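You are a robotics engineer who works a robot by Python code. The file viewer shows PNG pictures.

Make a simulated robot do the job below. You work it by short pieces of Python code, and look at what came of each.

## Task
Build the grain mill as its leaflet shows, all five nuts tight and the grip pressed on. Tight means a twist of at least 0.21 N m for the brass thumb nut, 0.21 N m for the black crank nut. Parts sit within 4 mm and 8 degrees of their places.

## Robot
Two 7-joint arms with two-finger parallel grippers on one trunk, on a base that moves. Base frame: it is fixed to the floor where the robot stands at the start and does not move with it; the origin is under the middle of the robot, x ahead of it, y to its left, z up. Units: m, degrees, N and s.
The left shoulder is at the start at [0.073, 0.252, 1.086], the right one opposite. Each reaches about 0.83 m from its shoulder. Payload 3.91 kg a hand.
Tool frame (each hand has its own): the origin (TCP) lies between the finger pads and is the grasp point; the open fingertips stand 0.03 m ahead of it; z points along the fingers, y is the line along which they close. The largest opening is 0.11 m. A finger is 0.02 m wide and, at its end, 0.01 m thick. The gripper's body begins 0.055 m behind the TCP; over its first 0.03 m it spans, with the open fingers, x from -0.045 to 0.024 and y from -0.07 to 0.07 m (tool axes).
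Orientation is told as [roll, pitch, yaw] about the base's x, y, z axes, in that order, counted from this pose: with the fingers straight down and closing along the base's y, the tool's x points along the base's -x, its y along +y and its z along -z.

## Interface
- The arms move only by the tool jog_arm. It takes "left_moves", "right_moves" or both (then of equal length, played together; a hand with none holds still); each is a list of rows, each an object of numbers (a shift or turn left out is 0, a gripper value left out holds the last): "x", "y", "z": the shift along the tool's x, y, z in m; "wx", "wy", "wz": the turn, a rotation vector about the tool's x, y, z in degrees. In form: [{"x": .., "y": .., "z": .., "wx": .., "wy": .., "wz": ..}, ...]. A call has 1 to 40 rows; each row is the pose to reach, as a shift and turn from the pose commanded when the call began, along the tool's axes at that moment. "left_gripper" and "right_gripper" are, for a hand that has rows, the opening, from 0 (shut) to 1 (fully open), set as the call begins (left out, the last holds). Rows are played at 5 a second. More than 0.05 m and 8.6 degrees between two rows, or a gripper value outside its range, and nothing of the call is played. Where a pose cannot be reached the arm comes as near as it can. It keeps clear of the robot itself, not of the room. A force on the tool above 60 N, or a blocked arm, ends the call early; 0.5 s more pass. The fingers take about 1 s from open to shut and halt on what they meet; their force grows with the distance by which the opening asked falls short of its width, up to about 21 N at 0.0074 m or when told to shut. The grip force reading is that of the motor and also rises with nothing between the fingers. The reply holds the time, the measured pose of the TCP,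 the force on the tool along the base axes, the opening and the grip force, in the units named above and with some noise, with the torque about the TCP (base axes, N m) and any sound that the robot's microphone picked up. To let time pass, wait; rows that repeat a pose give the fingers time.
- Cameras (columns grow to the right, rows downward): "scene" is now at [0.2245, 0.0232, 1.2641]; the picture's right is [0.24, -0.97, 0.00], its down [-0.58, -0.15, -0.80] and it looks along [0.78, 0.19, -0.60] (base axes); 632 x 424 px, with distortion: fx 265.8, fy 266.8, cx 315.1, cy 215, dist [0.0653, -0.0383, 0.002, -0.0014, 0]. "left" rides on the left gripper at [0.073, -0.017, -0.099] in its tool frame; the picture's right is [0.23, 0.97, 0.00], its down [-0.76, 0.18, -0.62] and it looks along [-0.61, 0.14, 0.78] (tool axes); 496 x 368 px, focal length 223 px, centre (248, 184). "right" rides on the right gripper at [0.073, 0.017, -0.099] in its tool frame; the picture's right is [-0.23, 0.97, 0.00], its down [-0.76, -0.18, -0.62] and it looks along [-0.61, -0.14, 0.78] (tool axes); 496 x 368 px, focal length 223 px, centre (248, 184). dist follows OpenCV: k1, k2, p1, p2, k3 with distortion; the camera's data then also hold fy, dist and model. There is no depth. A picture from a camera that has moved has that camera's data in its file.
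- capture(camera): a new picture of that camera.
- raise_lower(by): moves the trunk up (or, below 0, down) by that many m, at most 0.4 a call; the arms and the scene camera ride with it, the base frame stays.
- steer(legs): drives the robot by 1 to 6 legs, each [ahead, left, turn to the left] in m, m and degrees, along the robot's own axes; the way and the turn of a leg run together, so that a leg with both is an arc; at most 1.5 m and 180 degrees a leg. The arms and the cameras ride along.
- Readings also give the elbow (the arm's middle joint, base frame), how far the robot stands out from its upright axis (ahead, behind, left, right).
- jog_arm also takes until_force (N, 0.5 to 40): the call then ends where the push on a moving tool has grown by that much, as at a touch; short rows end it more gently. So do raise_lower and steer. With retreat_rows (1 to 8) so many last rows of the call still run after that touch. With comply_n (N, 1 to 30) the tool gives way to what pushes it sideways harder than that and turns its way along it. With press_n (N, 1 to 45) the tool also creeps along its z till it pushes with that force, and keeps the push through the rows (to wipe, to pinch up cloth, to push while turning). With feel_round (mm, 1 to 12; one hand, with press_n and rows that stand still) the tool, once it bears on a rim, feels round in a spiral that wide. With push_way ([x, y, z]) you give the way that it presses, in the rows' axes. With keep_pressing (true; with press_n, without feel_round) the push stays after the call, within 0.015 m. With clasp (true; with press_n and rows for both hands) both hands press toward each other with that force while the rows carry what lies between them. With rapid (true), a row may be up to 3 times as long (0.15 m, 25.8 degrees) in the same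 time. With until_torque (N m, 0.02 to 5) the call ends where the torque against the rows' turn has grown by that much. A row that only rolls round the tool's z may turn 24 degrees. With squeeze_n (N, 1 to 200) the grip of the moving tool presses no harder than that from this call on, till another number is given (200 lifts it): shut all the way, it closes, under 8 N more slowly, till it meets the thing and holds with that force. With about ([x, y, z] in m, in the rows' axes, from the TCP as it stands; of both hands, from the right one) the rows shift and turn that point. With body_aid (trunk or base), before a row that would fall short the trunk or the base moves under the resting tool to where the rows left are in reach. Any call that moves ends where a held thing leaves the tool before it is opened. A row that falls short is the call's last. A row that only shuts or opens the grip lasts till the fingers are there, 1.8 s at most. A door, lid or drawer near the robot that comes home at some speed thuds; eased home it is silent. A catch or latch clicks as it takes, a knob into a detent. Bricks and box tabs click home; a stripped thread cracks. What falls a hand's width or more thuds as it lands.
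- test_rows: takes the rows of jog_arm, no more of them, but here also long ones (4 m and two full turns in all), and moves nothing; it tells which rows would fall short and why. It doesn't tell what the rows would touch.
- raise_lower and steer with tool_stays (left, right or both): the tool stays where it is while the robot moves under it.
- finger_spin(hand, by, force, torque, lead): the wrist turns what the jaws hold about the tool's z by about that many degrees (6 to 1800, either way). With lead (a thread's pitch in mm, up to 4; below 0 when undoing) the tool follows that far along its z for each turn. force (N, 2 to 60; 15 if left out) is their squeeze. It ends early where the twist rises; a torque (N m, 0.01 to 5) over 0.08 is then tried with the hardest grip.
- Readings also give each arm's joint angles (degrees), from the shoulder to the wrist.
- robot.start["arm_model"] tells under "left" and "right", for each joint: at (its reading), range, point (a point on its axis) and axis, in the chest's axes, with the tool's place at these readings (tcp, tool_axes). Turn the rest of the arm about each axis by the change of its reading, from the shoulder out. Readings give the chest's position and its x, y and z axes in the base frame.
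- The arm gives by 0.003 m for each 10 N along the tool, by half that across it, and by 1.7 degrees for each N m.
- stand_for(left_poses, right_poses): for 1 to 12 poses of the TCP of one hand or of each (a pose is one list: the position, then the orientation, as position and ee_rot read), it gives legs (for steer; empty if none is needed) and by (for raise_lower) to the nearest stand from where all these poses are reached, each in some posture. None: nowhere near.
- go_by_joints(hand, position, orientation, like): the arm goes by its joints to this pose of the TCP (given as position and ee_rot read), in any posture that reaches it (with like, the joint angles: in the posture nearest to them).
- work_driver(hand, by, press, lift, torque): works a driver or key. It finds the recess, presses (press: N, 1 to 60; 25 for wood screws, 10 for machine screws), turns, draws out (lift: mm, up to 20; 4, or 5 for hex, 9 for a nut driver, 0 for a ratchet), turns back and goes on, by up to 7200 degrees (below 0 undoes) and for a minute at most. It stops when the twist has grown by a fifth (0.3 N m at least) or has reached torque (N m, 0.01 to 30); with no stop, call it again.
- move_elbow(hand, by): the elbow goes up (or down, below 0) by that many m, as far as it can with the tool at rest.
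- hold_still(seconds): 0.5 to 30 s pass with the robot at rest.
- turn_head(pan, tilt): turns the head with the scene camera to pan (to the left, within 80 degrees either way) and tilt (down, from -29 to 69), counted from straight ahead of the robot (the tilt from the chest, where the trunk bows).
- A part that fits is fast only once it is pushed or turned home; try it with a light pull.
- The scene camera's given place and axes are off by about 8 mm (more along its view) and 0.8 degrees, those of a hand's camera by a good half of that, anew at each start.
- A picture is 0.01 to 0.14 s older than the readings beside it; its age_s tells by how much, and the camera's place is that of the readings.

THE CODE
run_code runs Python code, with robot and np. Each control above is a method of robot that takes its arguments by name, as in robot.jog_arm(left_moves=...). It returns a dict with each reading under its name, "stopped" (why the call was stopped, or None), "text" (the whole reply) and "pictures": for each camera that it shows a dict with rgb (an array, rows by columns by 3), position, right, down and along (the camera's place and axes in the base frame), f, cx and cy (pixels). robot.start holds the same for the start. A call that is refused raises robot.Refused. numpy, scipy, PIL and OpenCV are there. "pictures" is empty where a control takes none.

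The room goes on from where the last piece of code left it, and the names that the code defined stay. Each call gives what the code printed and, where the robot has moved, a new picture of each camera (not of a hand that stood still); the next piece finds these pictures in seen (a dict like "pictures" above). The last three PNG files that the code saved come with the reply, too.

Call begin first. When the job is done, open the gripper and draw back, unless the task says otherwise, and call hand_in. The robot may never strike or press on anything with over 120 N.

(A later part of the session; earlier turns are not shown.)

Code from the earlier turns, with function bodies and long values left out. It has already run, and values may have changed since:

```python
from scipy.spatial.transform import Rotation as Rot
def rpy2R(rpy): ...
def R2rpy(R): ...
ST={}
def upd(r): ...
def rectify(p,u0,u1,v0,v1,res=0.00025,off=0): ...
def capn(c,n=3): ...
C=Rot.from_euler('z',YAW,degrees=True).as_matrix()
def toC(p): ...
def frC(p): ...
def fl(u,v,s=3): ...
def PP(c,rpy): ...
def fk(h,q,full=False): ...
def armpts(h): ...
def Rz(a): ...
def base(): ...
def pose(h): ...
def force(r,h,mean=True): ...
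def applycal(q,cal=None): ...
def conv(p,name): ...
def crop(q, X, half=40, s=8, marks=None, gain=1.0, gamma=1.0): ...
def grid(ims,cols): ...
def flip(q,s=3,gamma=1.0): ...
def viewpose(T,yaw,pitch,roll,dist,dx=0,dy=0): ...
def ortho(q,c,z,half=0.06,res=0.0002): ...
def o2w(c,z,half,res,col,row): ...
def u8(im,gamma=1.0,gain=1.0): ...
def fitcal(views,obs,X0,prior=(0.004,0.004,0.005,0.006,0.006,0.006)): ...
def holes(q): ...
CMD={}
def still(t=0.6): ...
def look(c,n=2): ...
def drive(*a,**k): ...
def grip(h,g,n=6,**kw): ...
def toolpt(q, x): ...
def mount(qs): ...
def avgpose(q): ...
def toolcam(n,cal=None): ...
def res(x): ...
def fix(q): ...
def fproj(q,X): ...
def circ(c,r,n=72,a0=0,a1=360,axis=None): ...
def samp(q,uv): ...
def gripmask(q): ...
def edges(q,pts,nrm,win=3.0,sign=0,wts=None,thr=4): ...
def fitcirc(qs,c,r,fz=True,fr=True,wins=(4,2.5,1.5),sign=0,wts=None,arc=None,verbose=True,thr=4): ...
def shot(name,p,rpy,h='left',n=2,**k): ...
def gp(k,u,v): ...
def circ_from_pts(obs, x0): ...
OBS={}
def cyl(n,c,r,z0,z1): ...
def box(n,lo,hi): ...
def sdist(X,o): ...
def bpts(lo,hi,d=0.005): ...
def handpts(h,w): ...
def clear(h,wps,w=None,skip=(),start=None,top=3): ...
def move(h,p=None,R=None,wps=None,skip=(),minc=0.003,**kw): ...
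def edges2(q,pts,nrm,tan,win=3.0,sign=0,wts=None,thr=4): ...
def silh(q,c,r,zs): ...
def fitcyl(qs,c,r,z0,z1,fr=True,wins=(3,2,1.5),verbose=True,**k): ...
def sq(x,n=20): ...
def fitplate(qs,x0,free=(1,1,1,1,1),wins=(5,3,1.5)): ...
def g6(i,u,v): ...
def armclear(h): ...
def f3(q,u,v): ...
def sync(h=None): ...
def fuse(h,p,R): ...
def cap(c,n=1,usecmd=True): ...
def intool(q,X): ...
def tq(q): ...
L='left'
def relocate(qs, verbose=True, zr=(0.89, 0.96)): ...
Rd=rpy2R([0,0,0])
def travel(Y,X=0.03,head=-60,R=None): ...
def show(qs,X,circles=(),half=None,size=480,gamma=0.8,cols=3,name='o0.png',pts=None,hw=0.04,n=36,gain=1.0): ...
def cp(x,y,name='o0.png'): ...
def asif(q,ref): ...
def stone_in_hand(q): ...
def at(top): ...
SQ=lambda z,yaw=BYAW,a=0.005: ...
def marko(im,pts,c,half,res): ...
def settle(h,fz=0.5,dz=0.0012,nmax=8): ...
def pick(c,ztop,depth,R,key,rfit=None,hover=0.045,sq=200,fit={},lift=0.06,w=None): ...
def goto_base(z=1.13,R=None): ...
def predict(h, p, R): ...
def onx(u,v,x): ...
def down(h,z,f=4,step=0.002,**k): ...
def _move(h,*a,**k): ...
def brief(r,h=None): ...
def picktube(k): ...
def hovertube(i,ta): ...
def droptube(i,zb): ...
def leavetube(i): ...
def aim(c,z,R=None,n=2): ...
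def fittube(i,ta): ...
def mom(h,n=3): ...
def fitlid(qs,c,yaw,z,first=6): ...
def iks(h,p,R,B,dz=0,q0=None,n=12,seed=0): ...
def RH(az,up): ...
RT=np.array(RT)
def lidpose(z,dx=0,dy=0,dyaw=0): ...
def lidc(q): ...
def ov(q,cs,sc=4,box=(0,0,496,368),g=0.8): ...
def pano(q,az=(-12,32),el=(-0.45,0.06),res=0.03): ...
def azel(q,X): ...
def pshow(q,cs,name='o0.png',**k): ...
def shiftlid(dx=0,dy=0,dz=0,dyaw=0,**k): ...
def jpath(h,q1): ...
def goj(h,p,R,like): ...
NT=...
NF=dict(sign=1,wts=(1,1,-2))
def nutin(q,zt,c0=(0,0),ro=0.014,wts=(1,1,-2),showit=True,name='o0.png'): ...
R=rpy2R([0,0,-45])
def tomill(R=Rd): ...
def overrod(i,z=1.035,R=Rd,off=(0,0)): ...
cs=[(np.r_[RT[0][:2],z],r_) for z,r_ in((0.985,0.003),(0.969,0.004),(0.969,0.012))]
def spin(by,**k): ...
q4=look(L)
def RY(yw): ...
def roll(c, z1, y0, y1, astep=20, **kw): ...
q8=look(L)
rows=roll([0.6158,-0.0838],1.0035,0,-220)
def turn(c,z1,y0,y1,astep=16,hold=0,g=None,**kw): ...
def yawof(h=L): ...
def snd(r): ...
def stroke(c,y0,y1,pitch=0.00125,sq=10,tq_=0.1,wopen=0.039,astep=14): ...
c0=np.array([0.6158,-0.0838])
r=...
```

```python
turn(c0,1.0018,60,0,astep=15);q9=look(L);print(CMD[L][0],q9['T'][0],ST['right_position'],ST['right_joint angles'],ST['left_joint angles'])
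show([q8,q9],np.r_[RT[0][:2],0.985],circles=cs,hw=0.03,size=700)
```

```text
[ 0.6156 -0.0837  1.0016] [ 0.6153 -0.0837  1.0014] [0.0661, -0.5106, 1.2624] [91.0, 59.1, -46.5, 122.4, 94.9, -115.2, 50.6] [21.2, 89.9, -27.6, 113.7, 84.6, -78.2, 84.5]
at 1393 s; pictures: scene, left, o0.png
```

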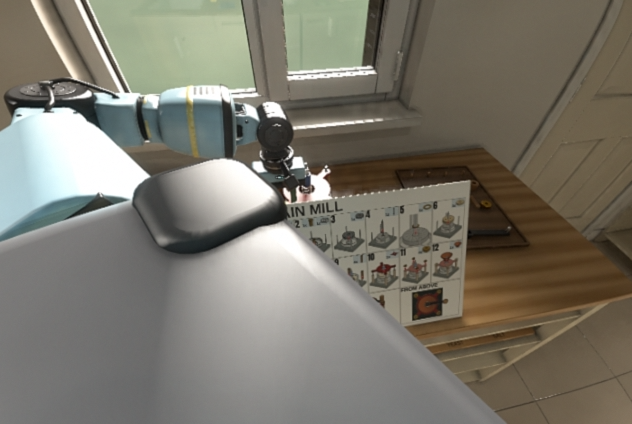

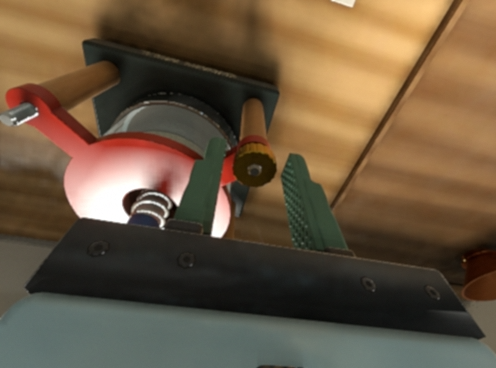

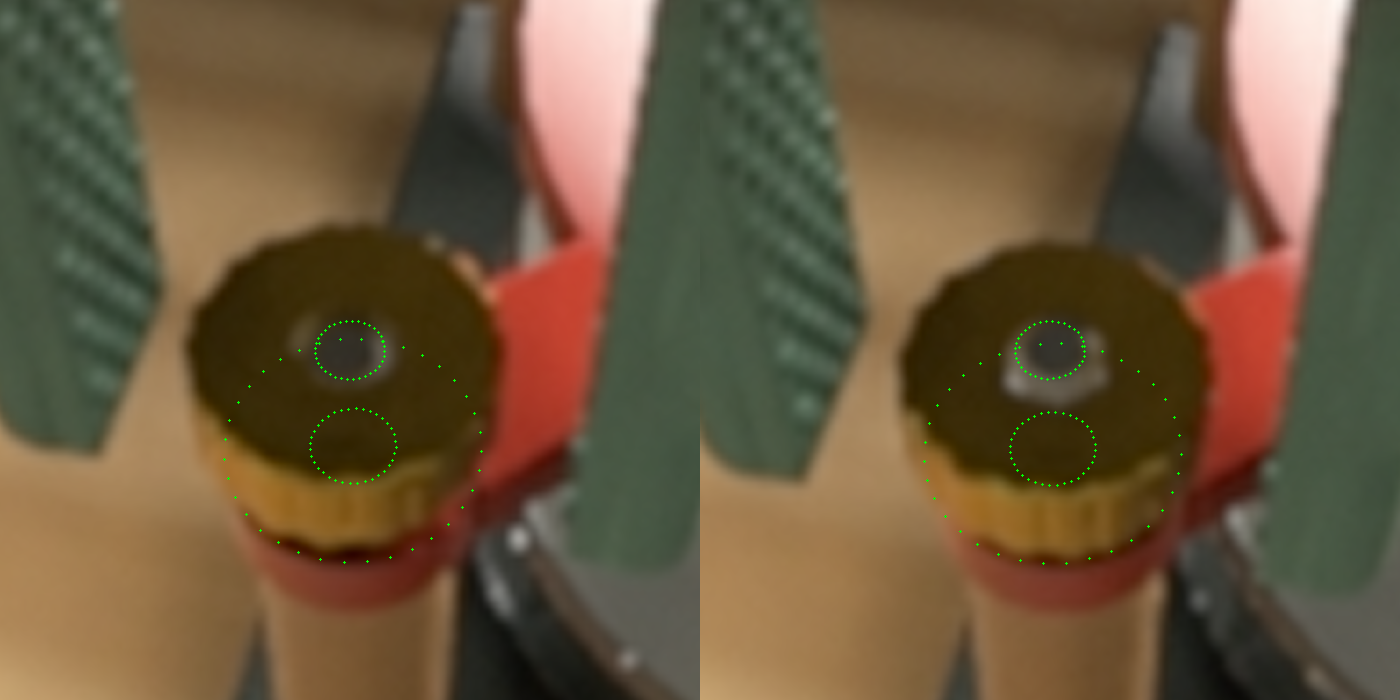

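```python
turn(c0,1.0015,0,60,astep=20)
for k in range(5):
    r=stroke(c0,60,-100,pitch=0.0004,astep=12)
    if r['stopped']: break
print(mom(L,2),pose(L)[0],ST['right_position'],ST['left_gripper_width'])
```

```text
w 0.0275 F0 [ 0.4 -0.3  0.1] -> yaw 17.6 z 1.0014 F [0.3 1.2 0.5] Mz -0.08 stop stopped in row 5 (left hand): the torque grew by the amount asked; the commanded pose is now the measured one []
(array([ 0.14, -0.05,  0.28]), array([-0.006, -0.009,  0.045])) [ 0.6161 -0.0841  1.0014] [0.0661, -0.5106, 1.2624] 0.0273
at 1399 s; pictures: scene, left
```

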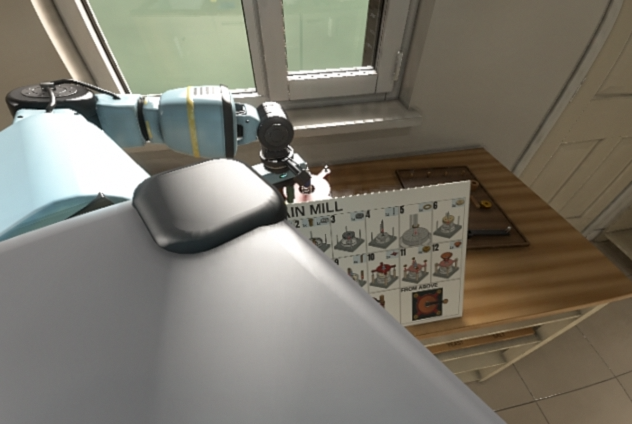

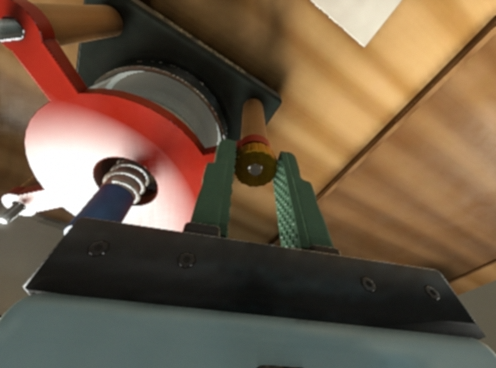

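```python
def mz(n=3,h=L):
    v=[]
    for i in range(n): v.append(still(0.5)[h+'_moment'][2])
    return float(np.mean(v))
def tighten(c,goal=0.29,dstep=3,nmax=25,ymin=-150):
    grip(L,0.0,n=2,squeeze_n=200);y=R2rpy(CMD[L][1])[2];z=CMD[L][0][2];log=[]
    for i in range(nmax):
        rows=roll(c,z,y,y-dstep,1.0);r=upd(robot.jog_arm(left_moves=rows));y-=dstep;CMD[L]=(np.r_[c[:2],z],RY(y))
        m=mz(2);log.append(m);print(round(y,1),round(yawof(),1),'Mz',round(m,3),'F',force(ST,L).round(1),'w',ST['left_gripper_width'],snd(r))
        if m>=goal:
            m=mz(4);print('check',round(m,3))
            if m>=goal-0.02: return True
        if y<ymin: break
    return False
tighten(c0,nmax=8)
```

```text
14.6 15.2 Mz 0.045 F [-1.1  2.3 -8.8] w 0.0272 []
11.6 12.1 Mz 0.08 F [-1.   2.8 -7.8] w 0.0272 []
8.6 8.9 Mz 0.055 F [-0.8  2.4 -6.2] w 0.0267 []
5.6 5.8 Mz 0.05 F [-0.5  2.7 -6.1] w 0.0268 []
2.6 2.7 Mz 0.06 F [-1.   3.1 -4.2] w 0.0267 []
-0.4 -0.2 Mz 0.005 F [-1.2  3.1 -4.6] w 0.0265 []
-3.4 -3.3 Mz -0.045 F [-1.3  3.6 -4.2] w 0.0259 []
-6.4 -6.0 Mz 0.01 F [1.2 3.9 0.4] w 0.0253 []
at 1415 s; pictures: scene, left
```

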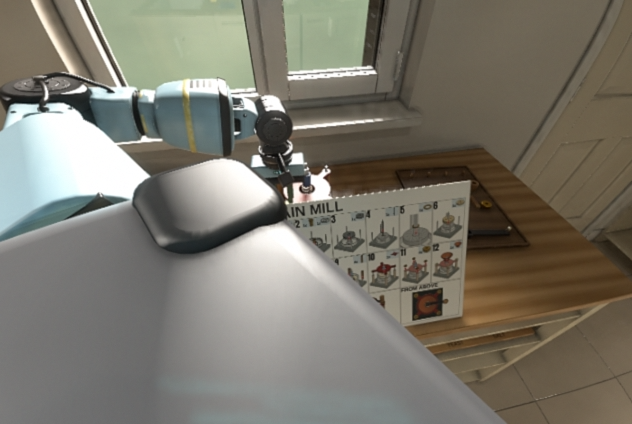

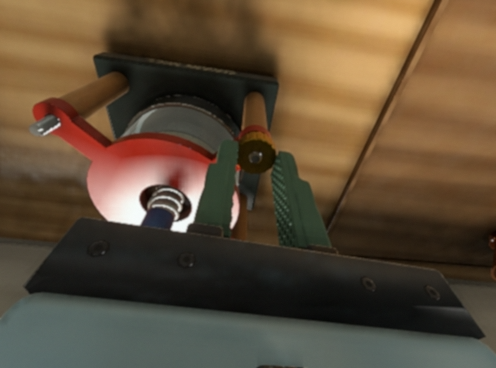

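```python
print(pose(L)[0],ST['right_position'],ST['chest position'],ST['chest axes'][0],ST['left_joint angles'])
r=grip(L,0.039/0.11,n=3);r=still(0.6);print(r['text'])
```

```text
[ 0.6172 -0.0833  1.0134] [0.0662, -0.509, 1.2628] [0.0305, -0.0273, 1.2651] [0.6695, -0.7349, -0.1082] [21.2, 91.1, -26.3, 114.2, 85.7, -78.5, 78.4]
t: 1418.2
left_position: [0.6199, 0.0535, 1.0132]
left_ee_rot: [-0.6, -0.8, 6.5]
left_contact_force: [-0.2, -0.1, -0.3]
left_mean force: [-0.04, -0.29, -0.19]
left_moment: [0.02, -0.01, 0.01]
left_gripper_width: 0.0396
left_gripper_force: 0.1
left_joint angles: [21.2, 91.5, -26.3, 114.4, 85.8, -78.3, 78.5]
left_elbow: [0.4951, 0.3318, 1.2646]
right_position: [0.0623, -0.5054, 1.273]
right_ee_rot: [-1.4, -17.8, -37.4]
right_contact_force: [0.7, -0.1, 1.1]
right_mean force: [0.22, 0.08, -0.02]
right_moment: [-0.03, 0.04, -0.02]
right_gripper_width: 0.11
right_gripper_force: 0.1
right_joint angles: [93.4, 59.8, -47.1, 123.0, 96.0, -114.9, 51.1]
right_elbow: [-0.223, -0.5354, 1.2718]
trunk travel left (down, up): [-0.517, -0.002]
robot x, y, heading: [0.0489, -0.045, -47.6]
stands out: [0.385, 0.28, 0.649, 0.607]
chest position: [0.0305, -0.0278, 1.2651]
chest axes: [[0.6695, -0.7349, -0.1085], [0.7392, 0.6734, 0.0], [0.073, -0.0802, 0.9941]]
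head pan, tilt: [50.0, 45.0]
stops so far: 1
at 1418 s; pictures: scene, right, left
```

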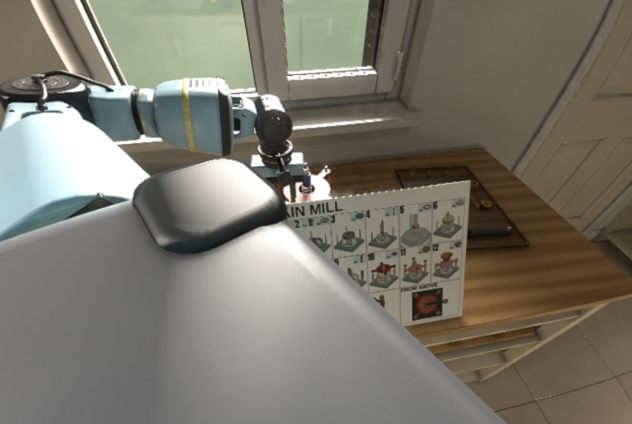

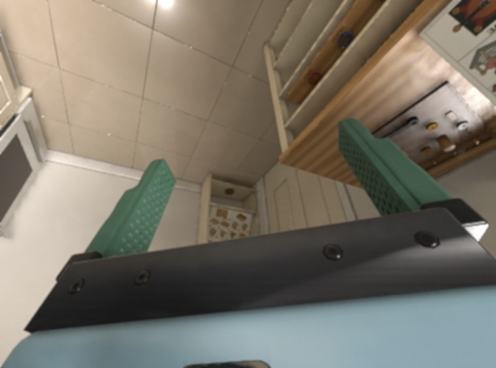

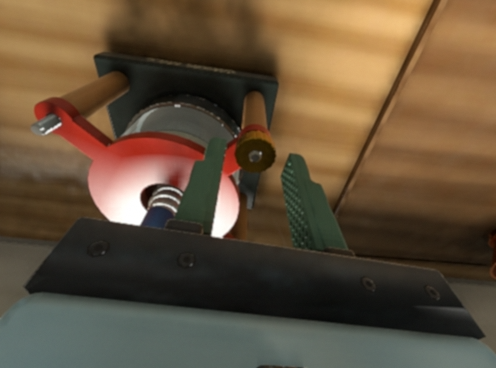

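```python
sync();move(L,[0.63,-0.0838,1.10],Rd,quiet=True,skip=('rod0','boss0'))
r=upd(robot.raise_lower(by=-0.015));still(0.6);sync();brief(r,L);print(r['trunk travel left (down, up)'],r['chest position'],r['chest axes'][0],r['stands out'],ST['right_position'])
pr,Rr=CMD['right'];x,y,a=base();print(Rz(-a)@(pr-[x,y,0]),R2rpy(Rz(-a)@Rr),ST['right_joint angles'])
tgt=np.array([x,y,0])+Rz(a)@np.array([0.376,-0.30,1.20]);Rt=Rz(a)@rpy2R([0,-25,10])
r=move('right',tgt,Rt,skip='all');print(ST['stands out'],armclear(L))
```

```text
note: pose error [-0.0002 -0.0019 -0.0072]
resync
left p [ 0.6298 -0.0863  1.0723] rot [ 0.7  0.4 -0.3] F [ 0.2 -0.1 -1. ] M [0.03 0.03 0.03] w 0.0396 gf 0.1 elb [0.56 0.21 1.28] q [ 26  96 -18 113  95 -87  81]
[-0.502, 0.013] [0.0393, -0.0354, 1.2543] [0.6635, -0.7283, -0.1711] [0.389, 0.28, 0.65, 0.609] [0.0654, -0.5095, 1.2486]
[ 0.3576 -0.2988  1.2486] [ -1.3 -16.4  10.3] [94.1, 60.5, -45.3, 125.2, 96.5, -115.2, 52.2]
right p [-0.0385 -0.5279  1.2   ] rot [  0.  -25.2 -50.5] F [0.5 0.2 0.1] M [-0.01 -0.02  0.01] w 0.11 gf 0.1 elb [-0.37 -0.46  1.23] q [ 88  68 -48 132  86 -99  50]
[0.41, 0.28, 0.651, 0.628] [0.153, 0.208, 0.133]
at 1423 s; pictures: scene, right, left
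```

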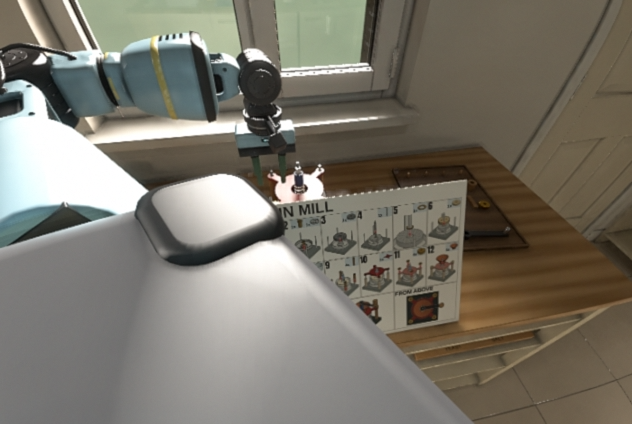

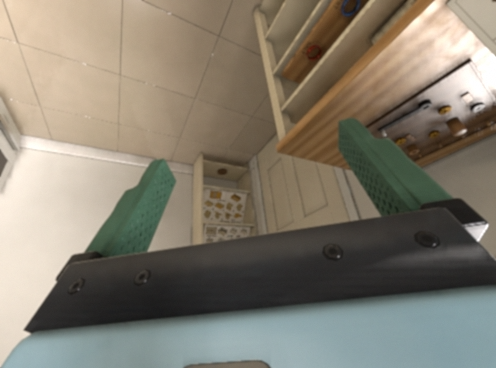

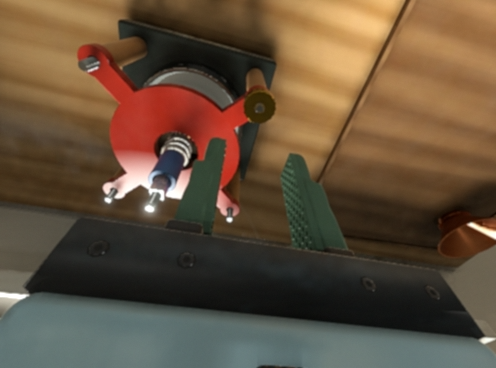

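```python
x,y,a=base();Rc0=Rz(-a)@C.T@np.array(ST['chest axes']).T;pc0=Rz(-a)@(toC(ST['chest position'])-[x,y,0])
def tighten(c,goal=0.29,dstep=3,nmax=25,ymin=-150):
    r=grip(L,0.0,n=2,squeeze_n=200);y=R2rpy(CMD[L][1])[2];z=CMD[L][0][2];log=[]
    print('gripped',round(pose(L)[0][2],4),force(r,L).round(1),ST['left_gripper_width'])
    for i in range(nmax):
        rows=roll(c,z,y,y-dstep,1.0);r=upd(robot.jog_arm(left_moves=rows));y-=dstep;CMD[L]=(np.r_[c[:2],z],RY(y))
        m=mz(2);log.append(m);F=force(ST,L);print(round(y,1),round(yawof(),1),'z',round(pose(L)[0][2],4),'Mz',round(m,3),'F',F.round(1),'w',ST['left_gripper_width'],snd(r))
        if abs(F[2])>7 or abs(pose(L)[0][2]-z)>0.003: print('drift');return None
        if m>=goal:
            m=mz(4);print('check',round(m,3))
            if m>=goal-0.02: return True
        if y<ymin: break
    return False
move(L,[c0[0],c0[1],1.05],RY(20),quiet=True);look(L)
q=aim(c0,1.025,RY(20))
r=move(L,[c0[0],c0[1],1.0020],RY(20),skip='all',quiet=True,step=0.003,until_force=3);q=look(L);print(CMD[L][0],q['T'][0],ST['right_position'])
show([q],np.r_[RT[0][:2],0.985],circles=cs,hw=0.03,size=600)
print(tighten(c0,nmax=10),ST['right_position'])
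```

```text
note: pose error [ 0.0018 -0.0001  0.006 ]
resync
aim: cmd err [-0.29 -0.  ] picture pose err [-0.48  0.  ]
[ 0.6158 -0.0837  1.0019] [ 0.6157 -0.0836  1.0019] [0.0776, -0.5236, 1.2]
gripped 1.0019 [-0.3  0.3  0.2] 0.0269
17.0 17.2 z 1.0019 Mz 0.045 F [ 0.2 -0.2 -0.1] w 0.0269 []
14.0 13.8 z 1.0019 Mz 0.045 F [-0.  -0.  -0.2] w 0.0269 []
11.0 11.3 z 1.0019 Mz 0.035 F [-0.2 -0.4 -0.1] w 0.0269 []
8.0 8.1 z 1.0019 Mz 0.065 F [ 0.1  0.3 -0. ] w 0.0269 []
5.0 5.2 z 1.0019 Mz 0.07 F [-0.4  0.1 -0. ] w 0.0269 []
2.0 2.2 z 1.0019 Mz 0.085 F [ 0.3 -0.3  0.1] w 0.0269 []
-1.0 -0.8 z 1.0019 Mz 0.075 F [-0.   0.1  0.1] w 0.0269 []
-4.0 -3.9 z 1.0019 Mz 0.06 F [ 0.3 -0.1 -0.2] w 0.0269 []
-7.0 -6.8 z 1.0019 Mz 0.09 F [-0.4  0.   0.6] w 0.0269 []
-10.0 -9.9 z 1.0018 Mz 0.09 F [-0.1  0.  -0.4] w 0.0269 []
False [0.0777, -0.5236, 1.2]
at 1450 s; pictures: scene, left, o0.png
```

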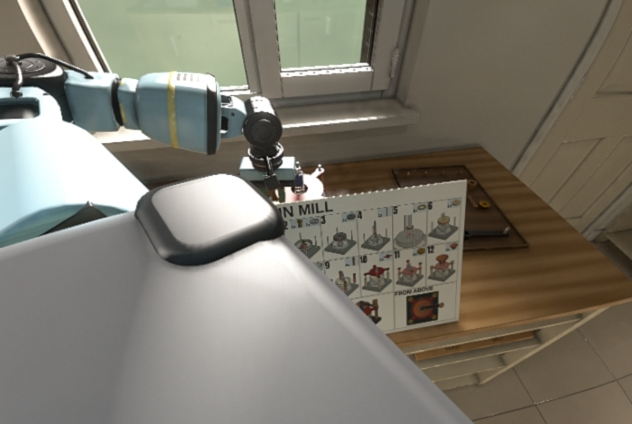

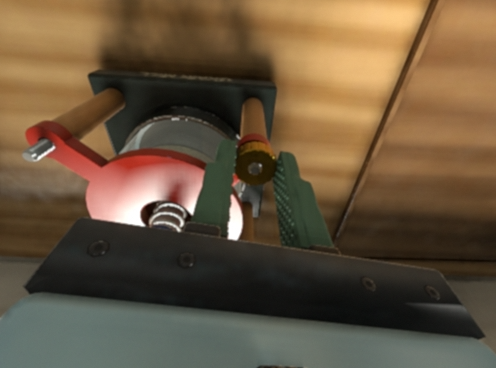

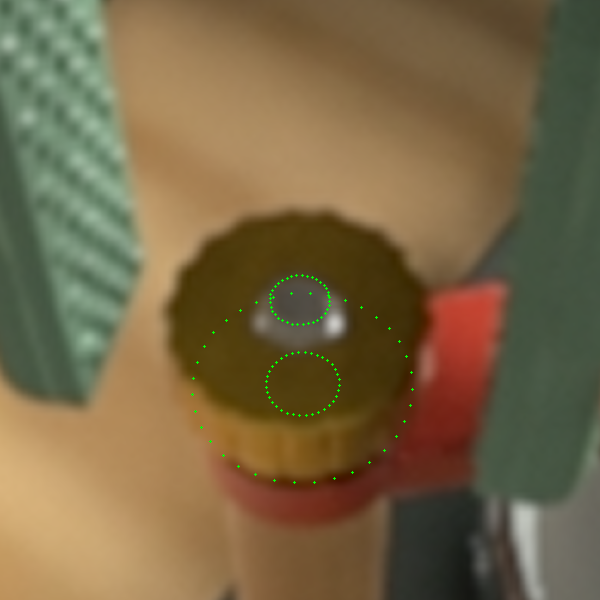

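```python
print(tighten(c0,dstep=8,nmax=20,ymin=-165),ST['right_position'])
```

```text
gripped 1.0018 [-0.   0.   0.5] 0.0269
-18.0 -17.9 z 1.0018 Mz 0.075 F [-0.4  0.2 -0.2] w 0.0269 []
-26.0 -25.8 z 1.0015 Mz 0.07 F [ 0.3 -0.   0.4] w 0.0269 []
-34.0 -33.7 z 1.0015 Mz 0.04 F [0.1 0.4 0. ] w 0.0271 []
-42.0 -41.8 z 1.0015 Mz -0.02 F [0.2 0.  0.1] w 0.0264 []
-50.0 -49.6 z 1.0015 Mz 0.05 F [ 0.2 -0.1 -0.1] w 0.0253 []
-58.0 -57.8 z 1.0015 Mz 0.08 F [ 0.  -0.1  0. ] w 0.0253 []
-66.0 -65.8 z 1.0014 Mz 0.11 F [ 2.5  0.1 -0. ] w 0.0253 []
-74.0 -73.5 z 1.0014 Mz 0.12 F [0.8 3.  1. ] w 0.0253 []
-82.0 -81.6 z 1.0014 Mz 0.13 F [0.8 3.1 0.5] w 0.0253 []
-90.0 -89.9 z 1.0014 Mz 0.12 F [0.8 3.4 0.6] w 0.0253 []
-98.0 -98.0 z 1.0014 Mz 0.175 F [0.5 3.  0.3] w 0.0254 []
-106.0 -105.7 z 1.0013 Mz 0.185 F [-0.  -0.3  0.1] w 0.0259 []
-114.0 -113.7 z 1.0012 Mz 0.155 F [ 2.6 -0.7 -0.1] w 0.0269 []
-122.0 -121.7 z 1.0012 Mz 0.11 F [ 2.4 -0.5  0.2] w 0.0269 []
-130.0 -129.6 z 1.0012 Mz 0.065 F [ 2.7 -1.  -0. ] w 0.027 []
-138.0 -137.9 z 1.0023 Mz 0.03 F [-0.1  0.   0. ] w 0.0263 []
-146.0 -145.7 z 1.0023 Mz 0.125 F [-0.3  0.  -0.1] w 0.0256 []
-154.0 -153.7 z 1.0022 Mz 0.175 F [-0.2 -0.   0.2] w 0.0256 []
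-162.0 -161.7 z 1.0022 Mz 0.125 F [-0.2  0.1  0.2] w 0.0257 []
-170.0 -169.9 z 1.0024 Mz 0.165 F [ 2.2 -0.5 -0.3] w 0.026 []
False [0.0781, -0.5236, 1.1999]
at 1507 s; pictures: scene, left
```

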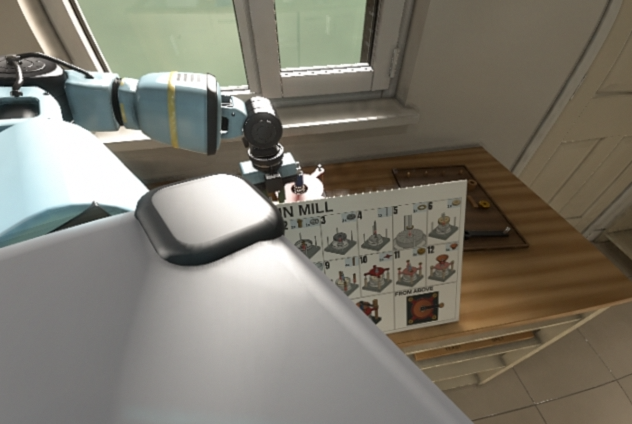

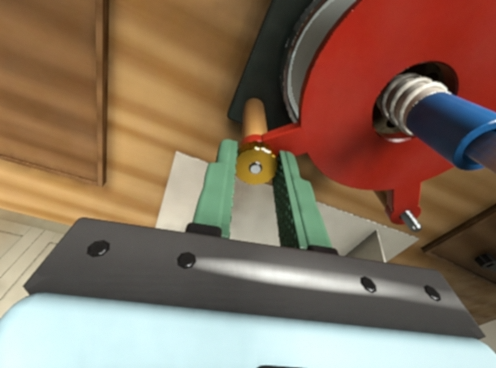

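```python
grip(L,0.039/0.11,n=1);turn(c0,1.0015,-170,-20,astep=20);q=look(L);print(CMD[L][0],q['T'][0])
r=spin(240,lead=1.25,torque=0.3,force=21);still(0.6);sync(L);print(ST['right_position'],r['text'][-300:])
q=look(L)
show([q],np.r_[RT[0][:2],0.985],circles=cs,hw=0.03,size=600)
```

```text
[ 0.6157 -0.0838  1.0018] [ 0.6156 -0.0838  1.0021]
t: 1521.7
fingers rolled: 10.0
strokes: 2
stopped: the twist at the wrist rose to the torque asked for
left p [ 0.6155 -0.0837  1.003 ] rot [  0.1  -0.2 -31.9] F [ 0.1  0.2 -0.1] M [0.01 0.02 0.  ] w 0.0414 gf 0.0 elb [0.56 0.21 1.28] q [ 22  97 -26 117  89 -74  53]
STOPPED: the twist at the wrist rose to the torque asked for
  
[0.0778, -0.5236, 1.1998] ut: [0.41, 0.28, 0.652, 0.628]
chest position: [0.042, -0.0398, 1.2513]
chest axes: [[0.6621, -0.7268, -0.1824], [0.7392, 0.6734, 0.0], [0.1228, -0.1348, 0.9832]]
head pan, tilt: [50.0, 45.0]
stops so far: 1
fingers rolled: 10.0
strokes: 2
stopped: the twist at the wrist rose to the torque asked for
at 1523 s; pictures: scene, left, o0.png
```

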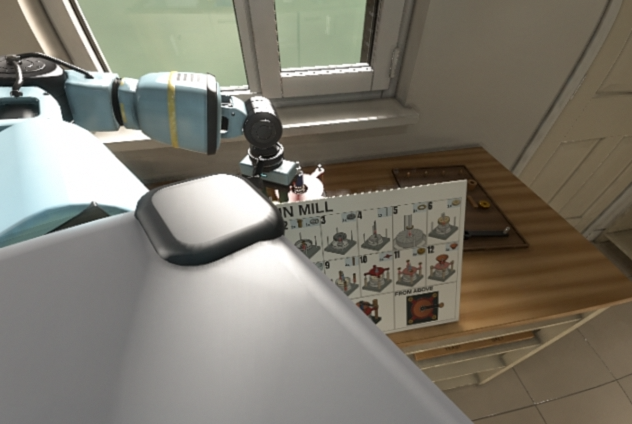

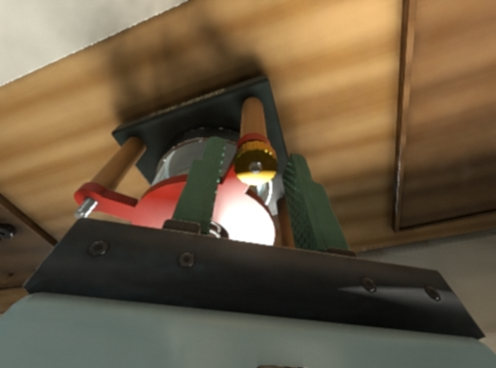

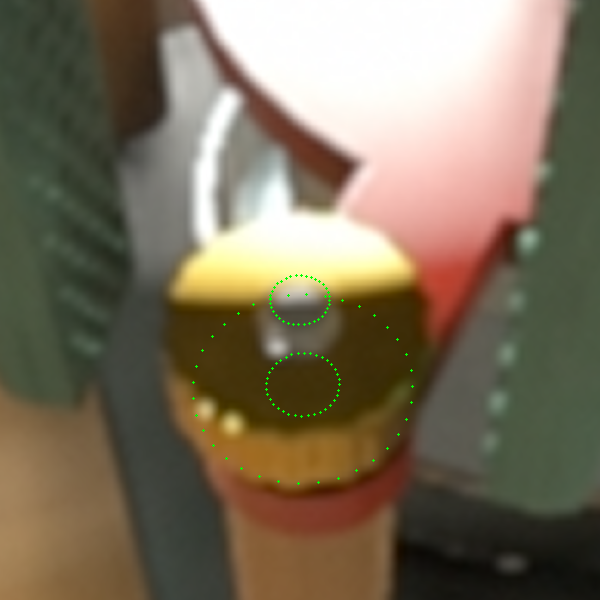

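```python
def slowtq(c,T,ang=60,astep=2.0,regrip=True):
    y=R2rpy(CMD[L][1])[2];z=CMD[L][0][2]
    if regrip: grip(L,0.0,n=2,squeeze_n=200)
    w0=ST['left_gripper_width'];m0=mz(1)
    r=upd(robot.jog_arm(left_moves=roll(c,z,y,y-ang,astep),until_torque=T));m1=r['left_moment'][2];y1=yawof()
    m2=mz(1);sync(L)
    print('T',T,'m0',m0,'turned',round(((y-y1+180)%360)-180,1),'Mz',m1,m2,'w',w0,ST['left_gripper_width'],'z',round(pose(L)[0][2],4),'|',(r['stopped'] or 'NO STOP')[:60],snd(r));return r
move(L,[c0[0],c0[1],1.0015],RY(-30),skip='all',quiet=True)
r=slowtq(c0,0.25)
```

```text
T 0.25 m0 -0.04 turned 2.9 Mz -0.15 -0.08 w 0.0254 0.0253 z 1.002 | stopped in row 3 (left hand): the torque grew by the amount  []
at 1526 s; pictures: scene, left
```

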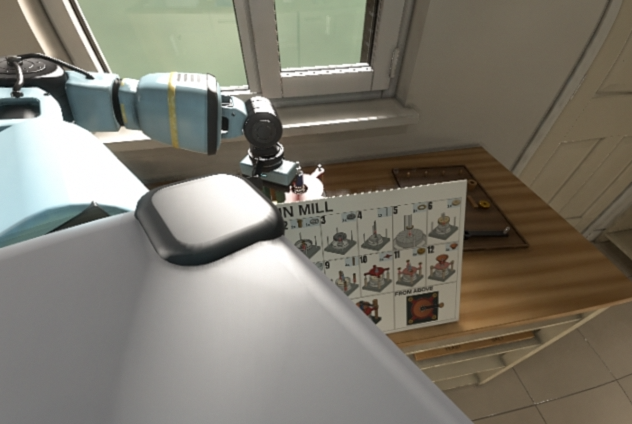

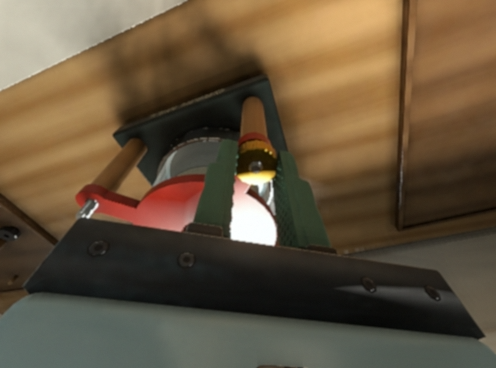

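```python
def probe(c,d,astep,nst=2):
    y=R2rpy(CMD[L][1])[2];z=CMD[L][0][2]
    r=upd(robot.jog_arm(left_moves=roll(c,z,y,y-d,astep)));CMD[L]=(np.r_[c[:2],z],RY(y-d));t=r['t']
    out=[r['left_moment'][2]]
    for i in range(nst): out.append(still(0.5)['left_moment'][2])
    print('yaw',round(y-d,1),round(yawof(),1),'Mz',out,'w',ST['left_gripper_width'],'F',force(ST,L).round(1),snd(r));return out
for d in (1,1,1,2,3,3):
    o=probe(c0,d,3)
```

```text
yaw -33.7 -33.0 Mz [0.15, 0.18, 0.12] w 0.0253 F [ 2.9 -0.6  0.3] []
yaw -34.7 -34.2 Mz [0.32, 0.19, 0.14] w 0.0253 F [2.6 0.4 0.1] []
yaw -35.7 -35.2 Mz [0.29, 0.19, 0.14] w 0.0253 F [ 3.5 -0.3  0.2] []
yaw -37.7 -36.9 Mz [0.33, 0.14, 0.15] w 0.0254 F [ 2.5 -0.1  0.3] []
yaw -40.7 -40.1 Mz [0.3, 0.16, 0.12] w 0.0259 F [ 2.5 -0.2  0.2] []
yaw -43.7 -43.4 Mz [0.28, 0.22, 0.13] w 0.0261 F [ 0.2  0.8 -0.2] []
at 1535 s; pictures: scene, left
```

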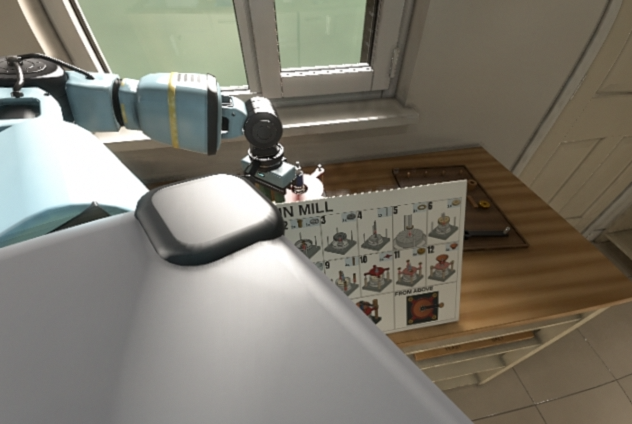

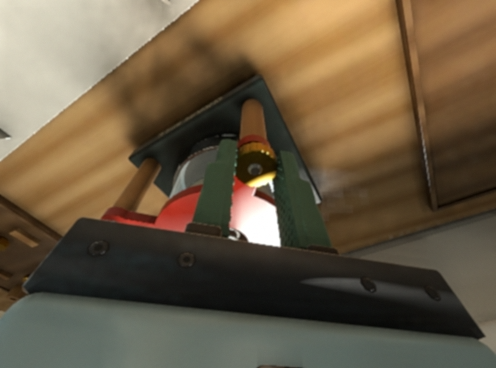

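```python
def release_up(c,i):
    grip(L,0.040/0.11,n=2)
    move(L,[c[0],c[1],1.045],CMD[L][1],skip='all',quiet=True,step=0.01)
    OBS['nut%d'%i]=('c',c[0],c[1],0.0145,0.969,0.984)
    move(L,[c[0]+(0.03 if i<2 else -0.03),c[1],1.13],CMD[L][1],quiet=True)
    y=R2rpy(CMD[L][1])[2]
    if abs(y)>1: turn(CMD[L][0],CMD[L][0][2],y,0,astep=20);still(0.4)
release_up(c0,0);print(ST['left_joint angles'])
r=travel(-0.74,R=Rd);brief(r,L)
R=RY(60)
for p in ([0.64,-0.70,1.05],[0.62,-0.694,0.891]): print(predict(L,np.array(p),R))
```

```text
Traceback (most recent call last):
  File "code155", line 8, in <module>
    release_up(c0,0);print(ST['left_joint angles'])
    ~~~~~~~~~~^^^^^^
  File "code155", line 7, in release_up
    if abs(y)>1: turn(CMD[L][0],CMD[L][0][2],y,0,astep=20);still(0.4)
                                                           ~~~~~^^^^^
  File "code22", line 24, in still
    def still(t=0.6): return upd(robot.hold_still(seconds=t))
                                 ~~~~~~~~~~~~~~~~^^^^^^^^^^^
Refused: 0.4 is not a number from 0.5 to 30
at 1539 s; pictures: scene, left
```

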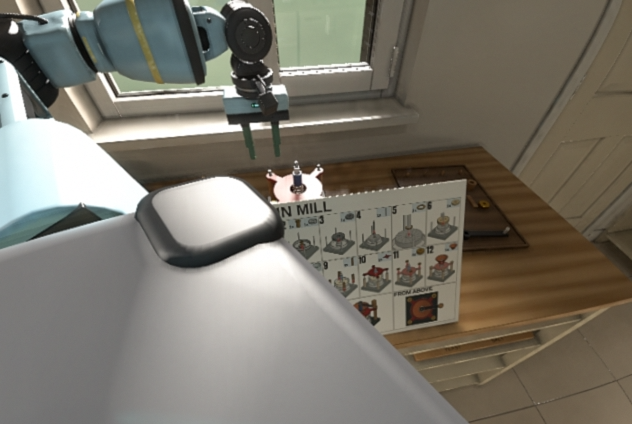

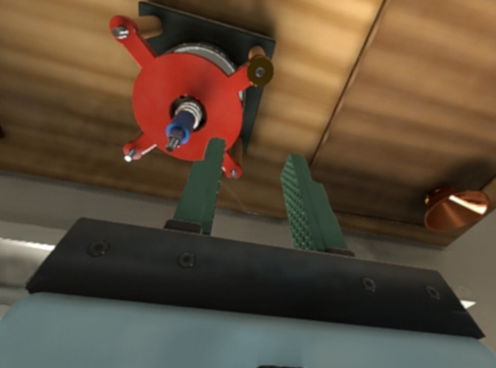

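```python
def release_up(c,i):
    grip(L,0.040/0.11,n=2)
    move(L,[c[0],c[1],1.045],CMD[L][1],skip='all',quiet=True,step=0.01)
    OBS['nut%d'%i]=('c',c[0],c[1],0.0145,0.969,0.984)
    move(L,[c[0]+(0.03 if i<2 else -0.03),c[1],1.13],CMD[L][1],quiet=True)
    y=R2rpy(CMD[L][1])[2]
    if abs(y)>1: turn(CMD[L][0],CMD[L][0][2],y,0,astep=20);still(0.5)
print(ST['left_joint angles'])
r=travel(-0.74,R=Rd);brief(r,L)
R=RY(60)
for p in ([0.64,-0.70,1.05],[0.62,-0.694,0.891]): print(predict(L,np.array(p),R))
```

```text
[23.8, 103.0, -9.5, 109.8, 103.2, -89.1, 77.4]
base [  0.0381  -0.7388 -60.1   ] stopped None [0.411, 0.28, 0.634, 0.628] [0.1959, -0.7128, 1.2487]
['stops so far: 1']
left p [ 0.6509 -0.7708  1.2204] rot [0.  0.1 0. ] F [ 1.1  0.5 -1.2] M [-0.01  0.04  0.  ] w 0.0402 gf 0.1 elb [ 0.54 -0.49  1.36] q [ 18 110   4 103 112 -97  74]
([0.182, 0.208, 0.194], array([ 25., 121., -40., 118., 110., -56., 127.]), array([ 0.51, -0.47,  1.4 ]))
([0.125, 0.131, 0.122], array([  6., 104., -40., 114.,  85., -43., 142.]), array([ 0.56, -0.49,  1.31]))
at 1546 s; pictures: scene, right, left
```

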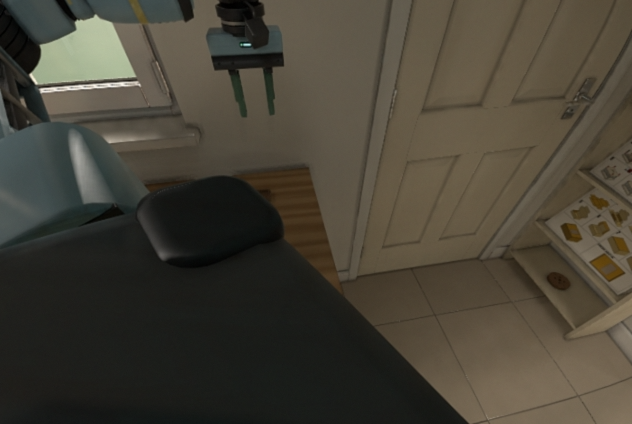

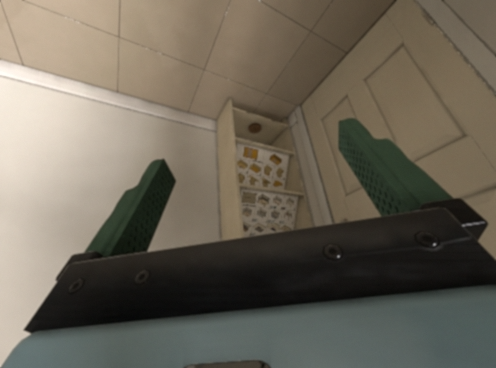

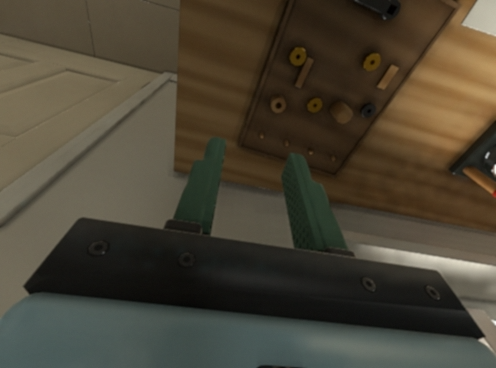

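```python
R=RY(-30)
move(L,[0.63,-0.66,1.05],R,quiet=True,grip=0.38);print(armclear(L),ST['left_joint angles'])
pr=predict(L,np.r_[NT['n1'][:2],0.891],R);print(pr)
assert min(pr[0])>0.03
move(L,[0.60,-0.58,0.97],R,quiet=True);print(armclear(L),predict(L,np.r_[NT['n1'][:2],0.891],R))
qg,q,zt=pick(NT['n1'],0.8725,0.011,R,'n1',rfit=0.0035,fit=NF,hover=0.035)
print(zt);h,o=nutin(q,zt)
```

```text
[0.155, 0.167, 0.151] [49.5, 118.6, -58.8, 120.6, 102.1, -65.2, 35.9]
([0.138, 0.145, 0.056], array([ 42., 114., -88., 118.,  84., -33.,  38.]), array([ 0.51, -0.42,  1.34]))
[0.165, 0.179, 0.089] ([0.135, 0.14, 0.053], array([ 46., 114., -91., 118.,  83., -34.,  38.]), array([ 0.51, -0.42,  1.34]))
circle [ 0.5994 -0.5644  0.8725] D 0.0072 n [60] med 0.1
hover offset mm [ 0.84 -0.94]
clear [('counter', 0.0025), ('blockA', 0.0072), ('crank', 0.0309)]
left p [ 0.5988 -0.5642  0.8903] rot [ -0.1   0.2 -29.7] F [-0.2  0.1 -0.1] M [-0.03 -0.01  0.04] w 0.0253 gf 21.0 elb [ 0.51 -0.42  1.33] q [ 47 114 -91 118  84 -35  37]
w 0.0253 [ 0.1 -0.  -0.8] [0.161, 0.173, 0.073]
-0.018849504066286604
circle [ 0.0009  0.0002 -0.0188] D 0.0074 n [60] med 0.1
circle [ 0.0007 -0.     -0.0188] D 0.028 n [54] med 0.37
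at 1557 s; pictures: scene, left, o0.png
```

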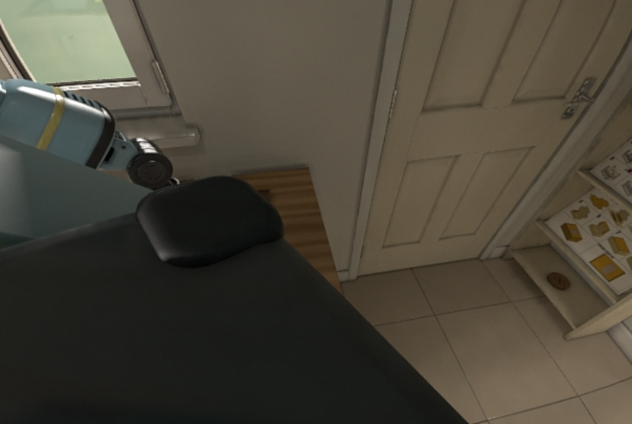

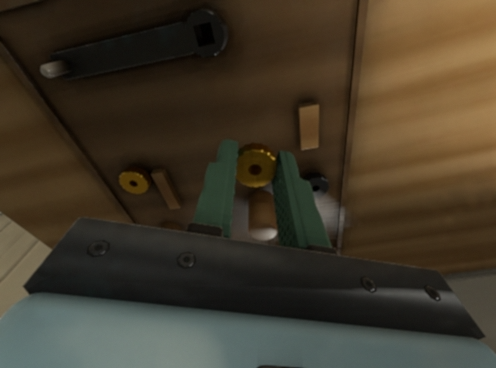

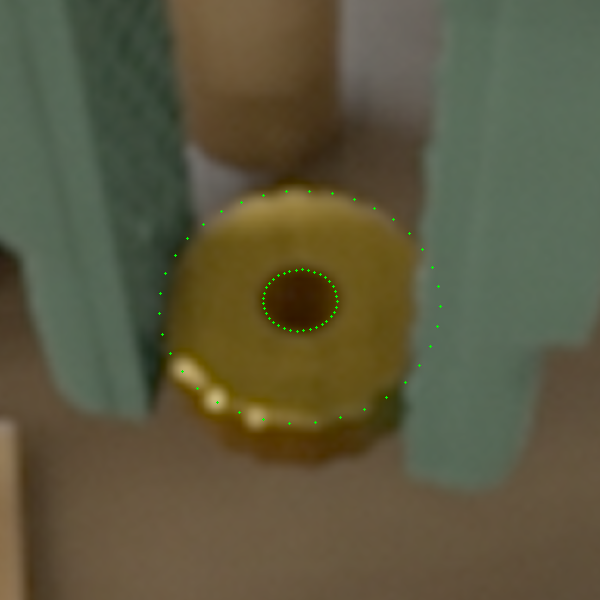

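```python
def rodcs(i,c=None):
    c=RT[i][:2] if c is None else c
    return [(np.r_[c[:2],z],r_) for z,r_ in((0.985,0.003),(0.969,0.004),(0.969,0.012))]
RT2=RT.copy();RT2[:,1]-=0.0004;RT=RT2
tomill();print(ST['left_joint angles'])
c,q1,q=overrod(2,off=(0.0007,0))
show([q1,q],np.r_[RT[2][:2],0.985],circles=rodcs(2),hw=0.03,size=700)
```

```text
base [  0.0254  -0.0514 -59.9   ] stopped None [0.41, 0.28, 0.636, 0.628] [0.0368, -0.041, 1.2492]
['stops so far: 1']
[47.6, 132.7, -40.0, 109.3, 122.8, -83.4, 50.5]
arm [0.148, 0.195, 0.207] ([0.116, 0.148, 0.154], array([-50., 132.,  21.,  65., 132., -60.,  54.]))
aim: cmd err [0.36 0.52] picture pose err [0.61 1.01]
aim: cmd err [ 0.11 -0.13] picture pose err [ 0.38 -0.11]
at 1571 s; pictures: scene, right, left, o0.png
```

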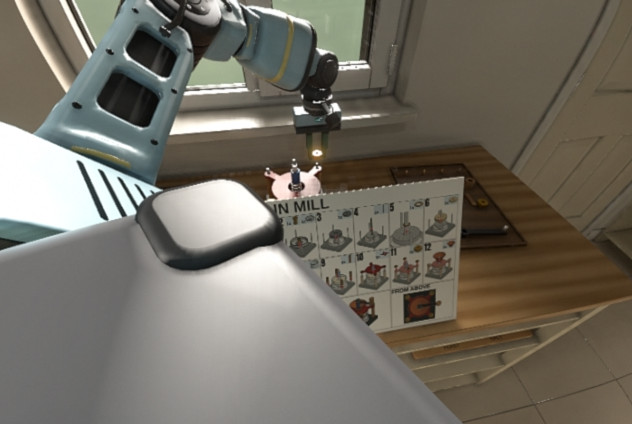

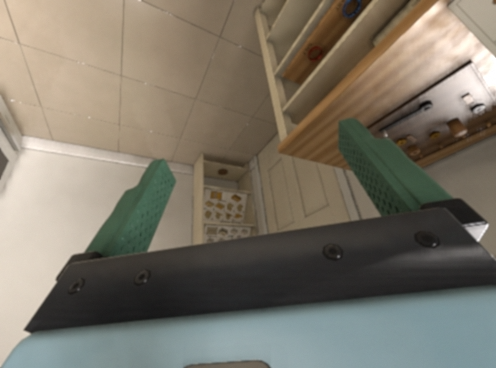

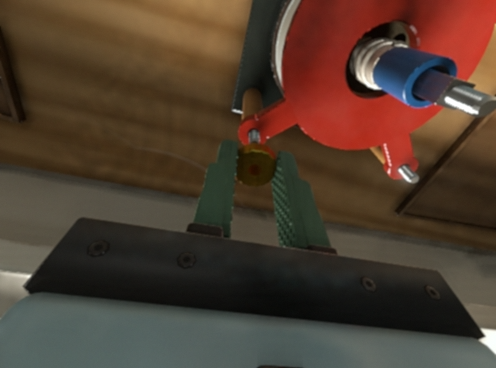

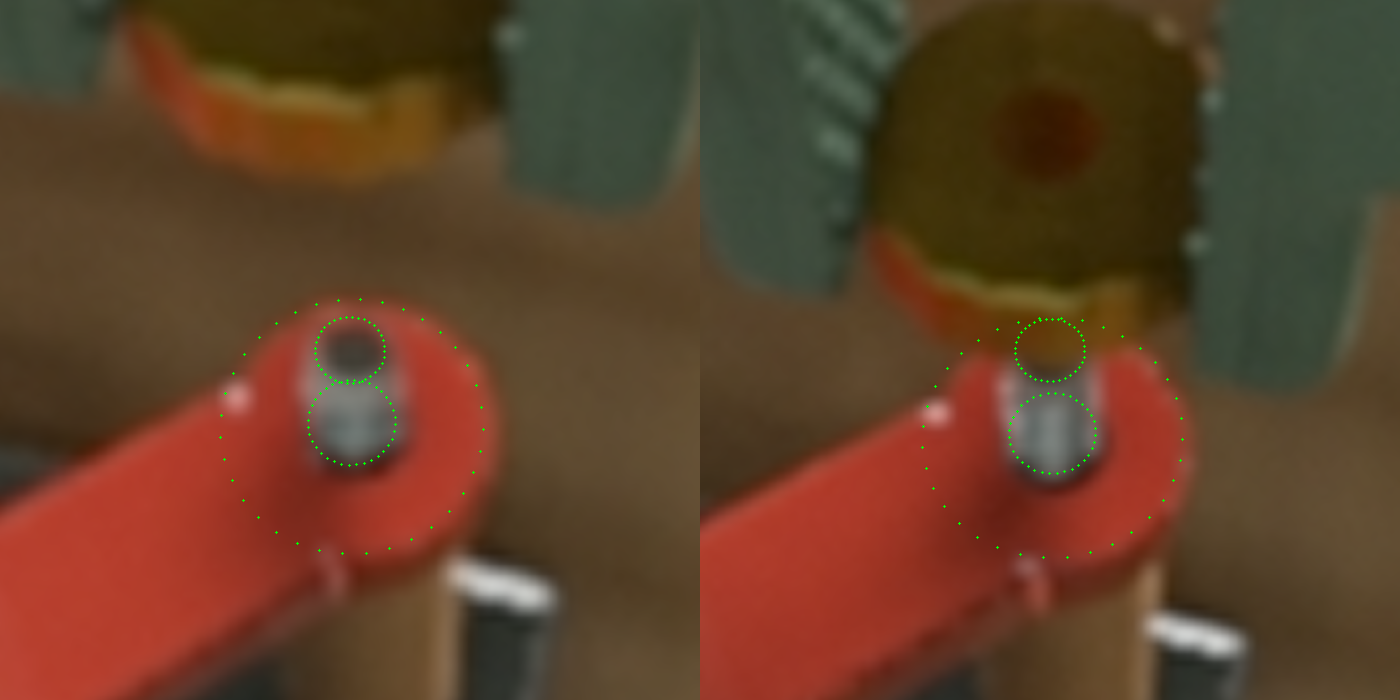

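```python
print(ST['left_joint angles'],toC(ST['left_elbow']))
def seat(i):
    move(L,[*CMD[L][0][:2],1.024],skip='all',quiet=True)
    r=down(L,1.0095,3,step=0.001)
    if r['stopped']: return False
    print(pose(L)[0],force(r,L).round(1))
    return settle(L,fz=2.0,dz=0.0007,nmax=9)
print(seat(2));q=look(L)
show([q],np.r_[RT[2][:2],0.985],circles=rodcs(2),hw=0.03,size=600)
```

```text
[-43.9, 132.0, 19.2, 67.1, 131.8, -63.1, 54.8] [ 0.5702 -0.0014  1.3491]
[ 0.7498 -0.2213  1.0099] [-0.5 -0.2 -0.5]
1.0101 [ 0.3 -0.  -0.3]
1.0091 [-0.1  0.4 -0.5]
1.0077 [-0.   0.5 -0.6]
1.0077 [-0.2  0.5 -0.6]
1.006 [-0.3  3.1  0.1]
1.006 [0.  3.  0.1]
1.006 [0.4 3.  2.2]
True
at 1582 s; pictures: scene, left, o0.png
```

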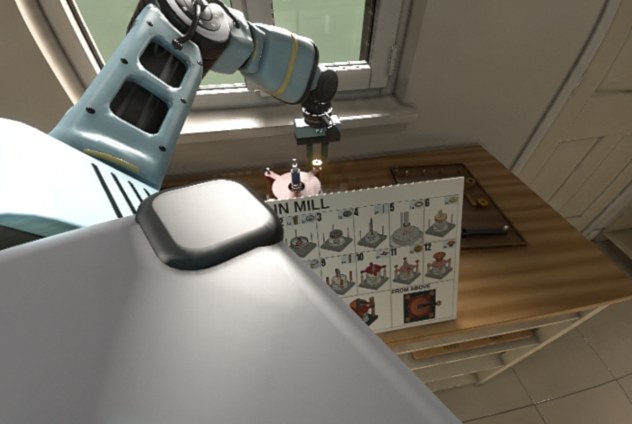

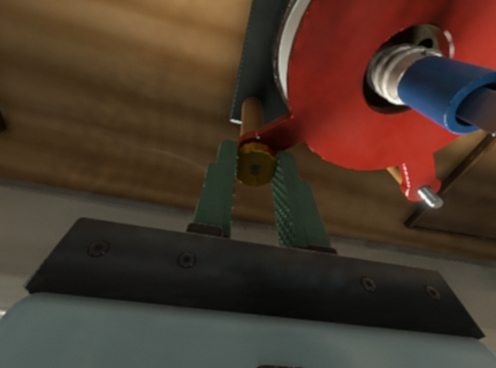

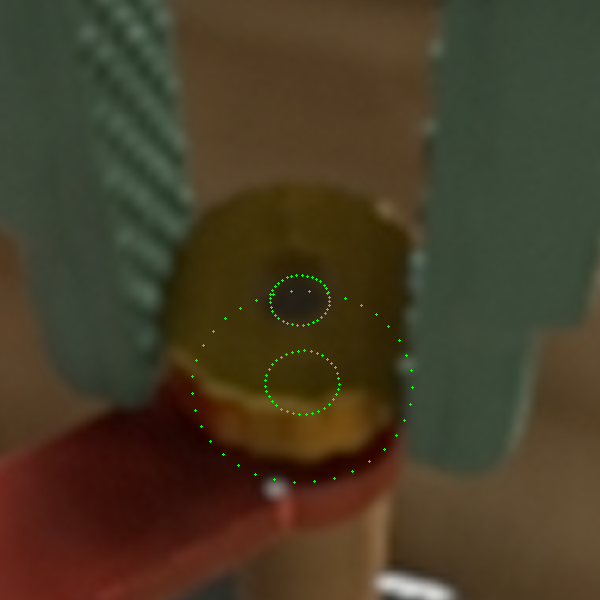

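```python
r=spin(720,lead=1.25,torque=0.3,force=15);still(0.6);sync(L);q=look(L);print(CMD[L][0],ST['right_position'])
show([q],np.r_[RT[2][:2],0.985],circles=rodcs(2),hw=0.03,size=600)
```

```text
t: 1618.8
fingers rolled: 720.0
strokes: 5
left p [ 0.7495 -0.2208  1.003 ] rot [  0.5  -0.3 179.7] F [ 0.1 -0.  -0. ] M [-0.   -0.01  0.02] w 0.0403 gf 0.2 elb [0.58 0.03 1.29] q [ -58  123   46   66  112  -70 -119]
  
[ 0.7495 -0.2206  1.003 ] [0.0707, -0.5252, 1.1985]
at 1620 s; pictures: scene, left, o0.png
```

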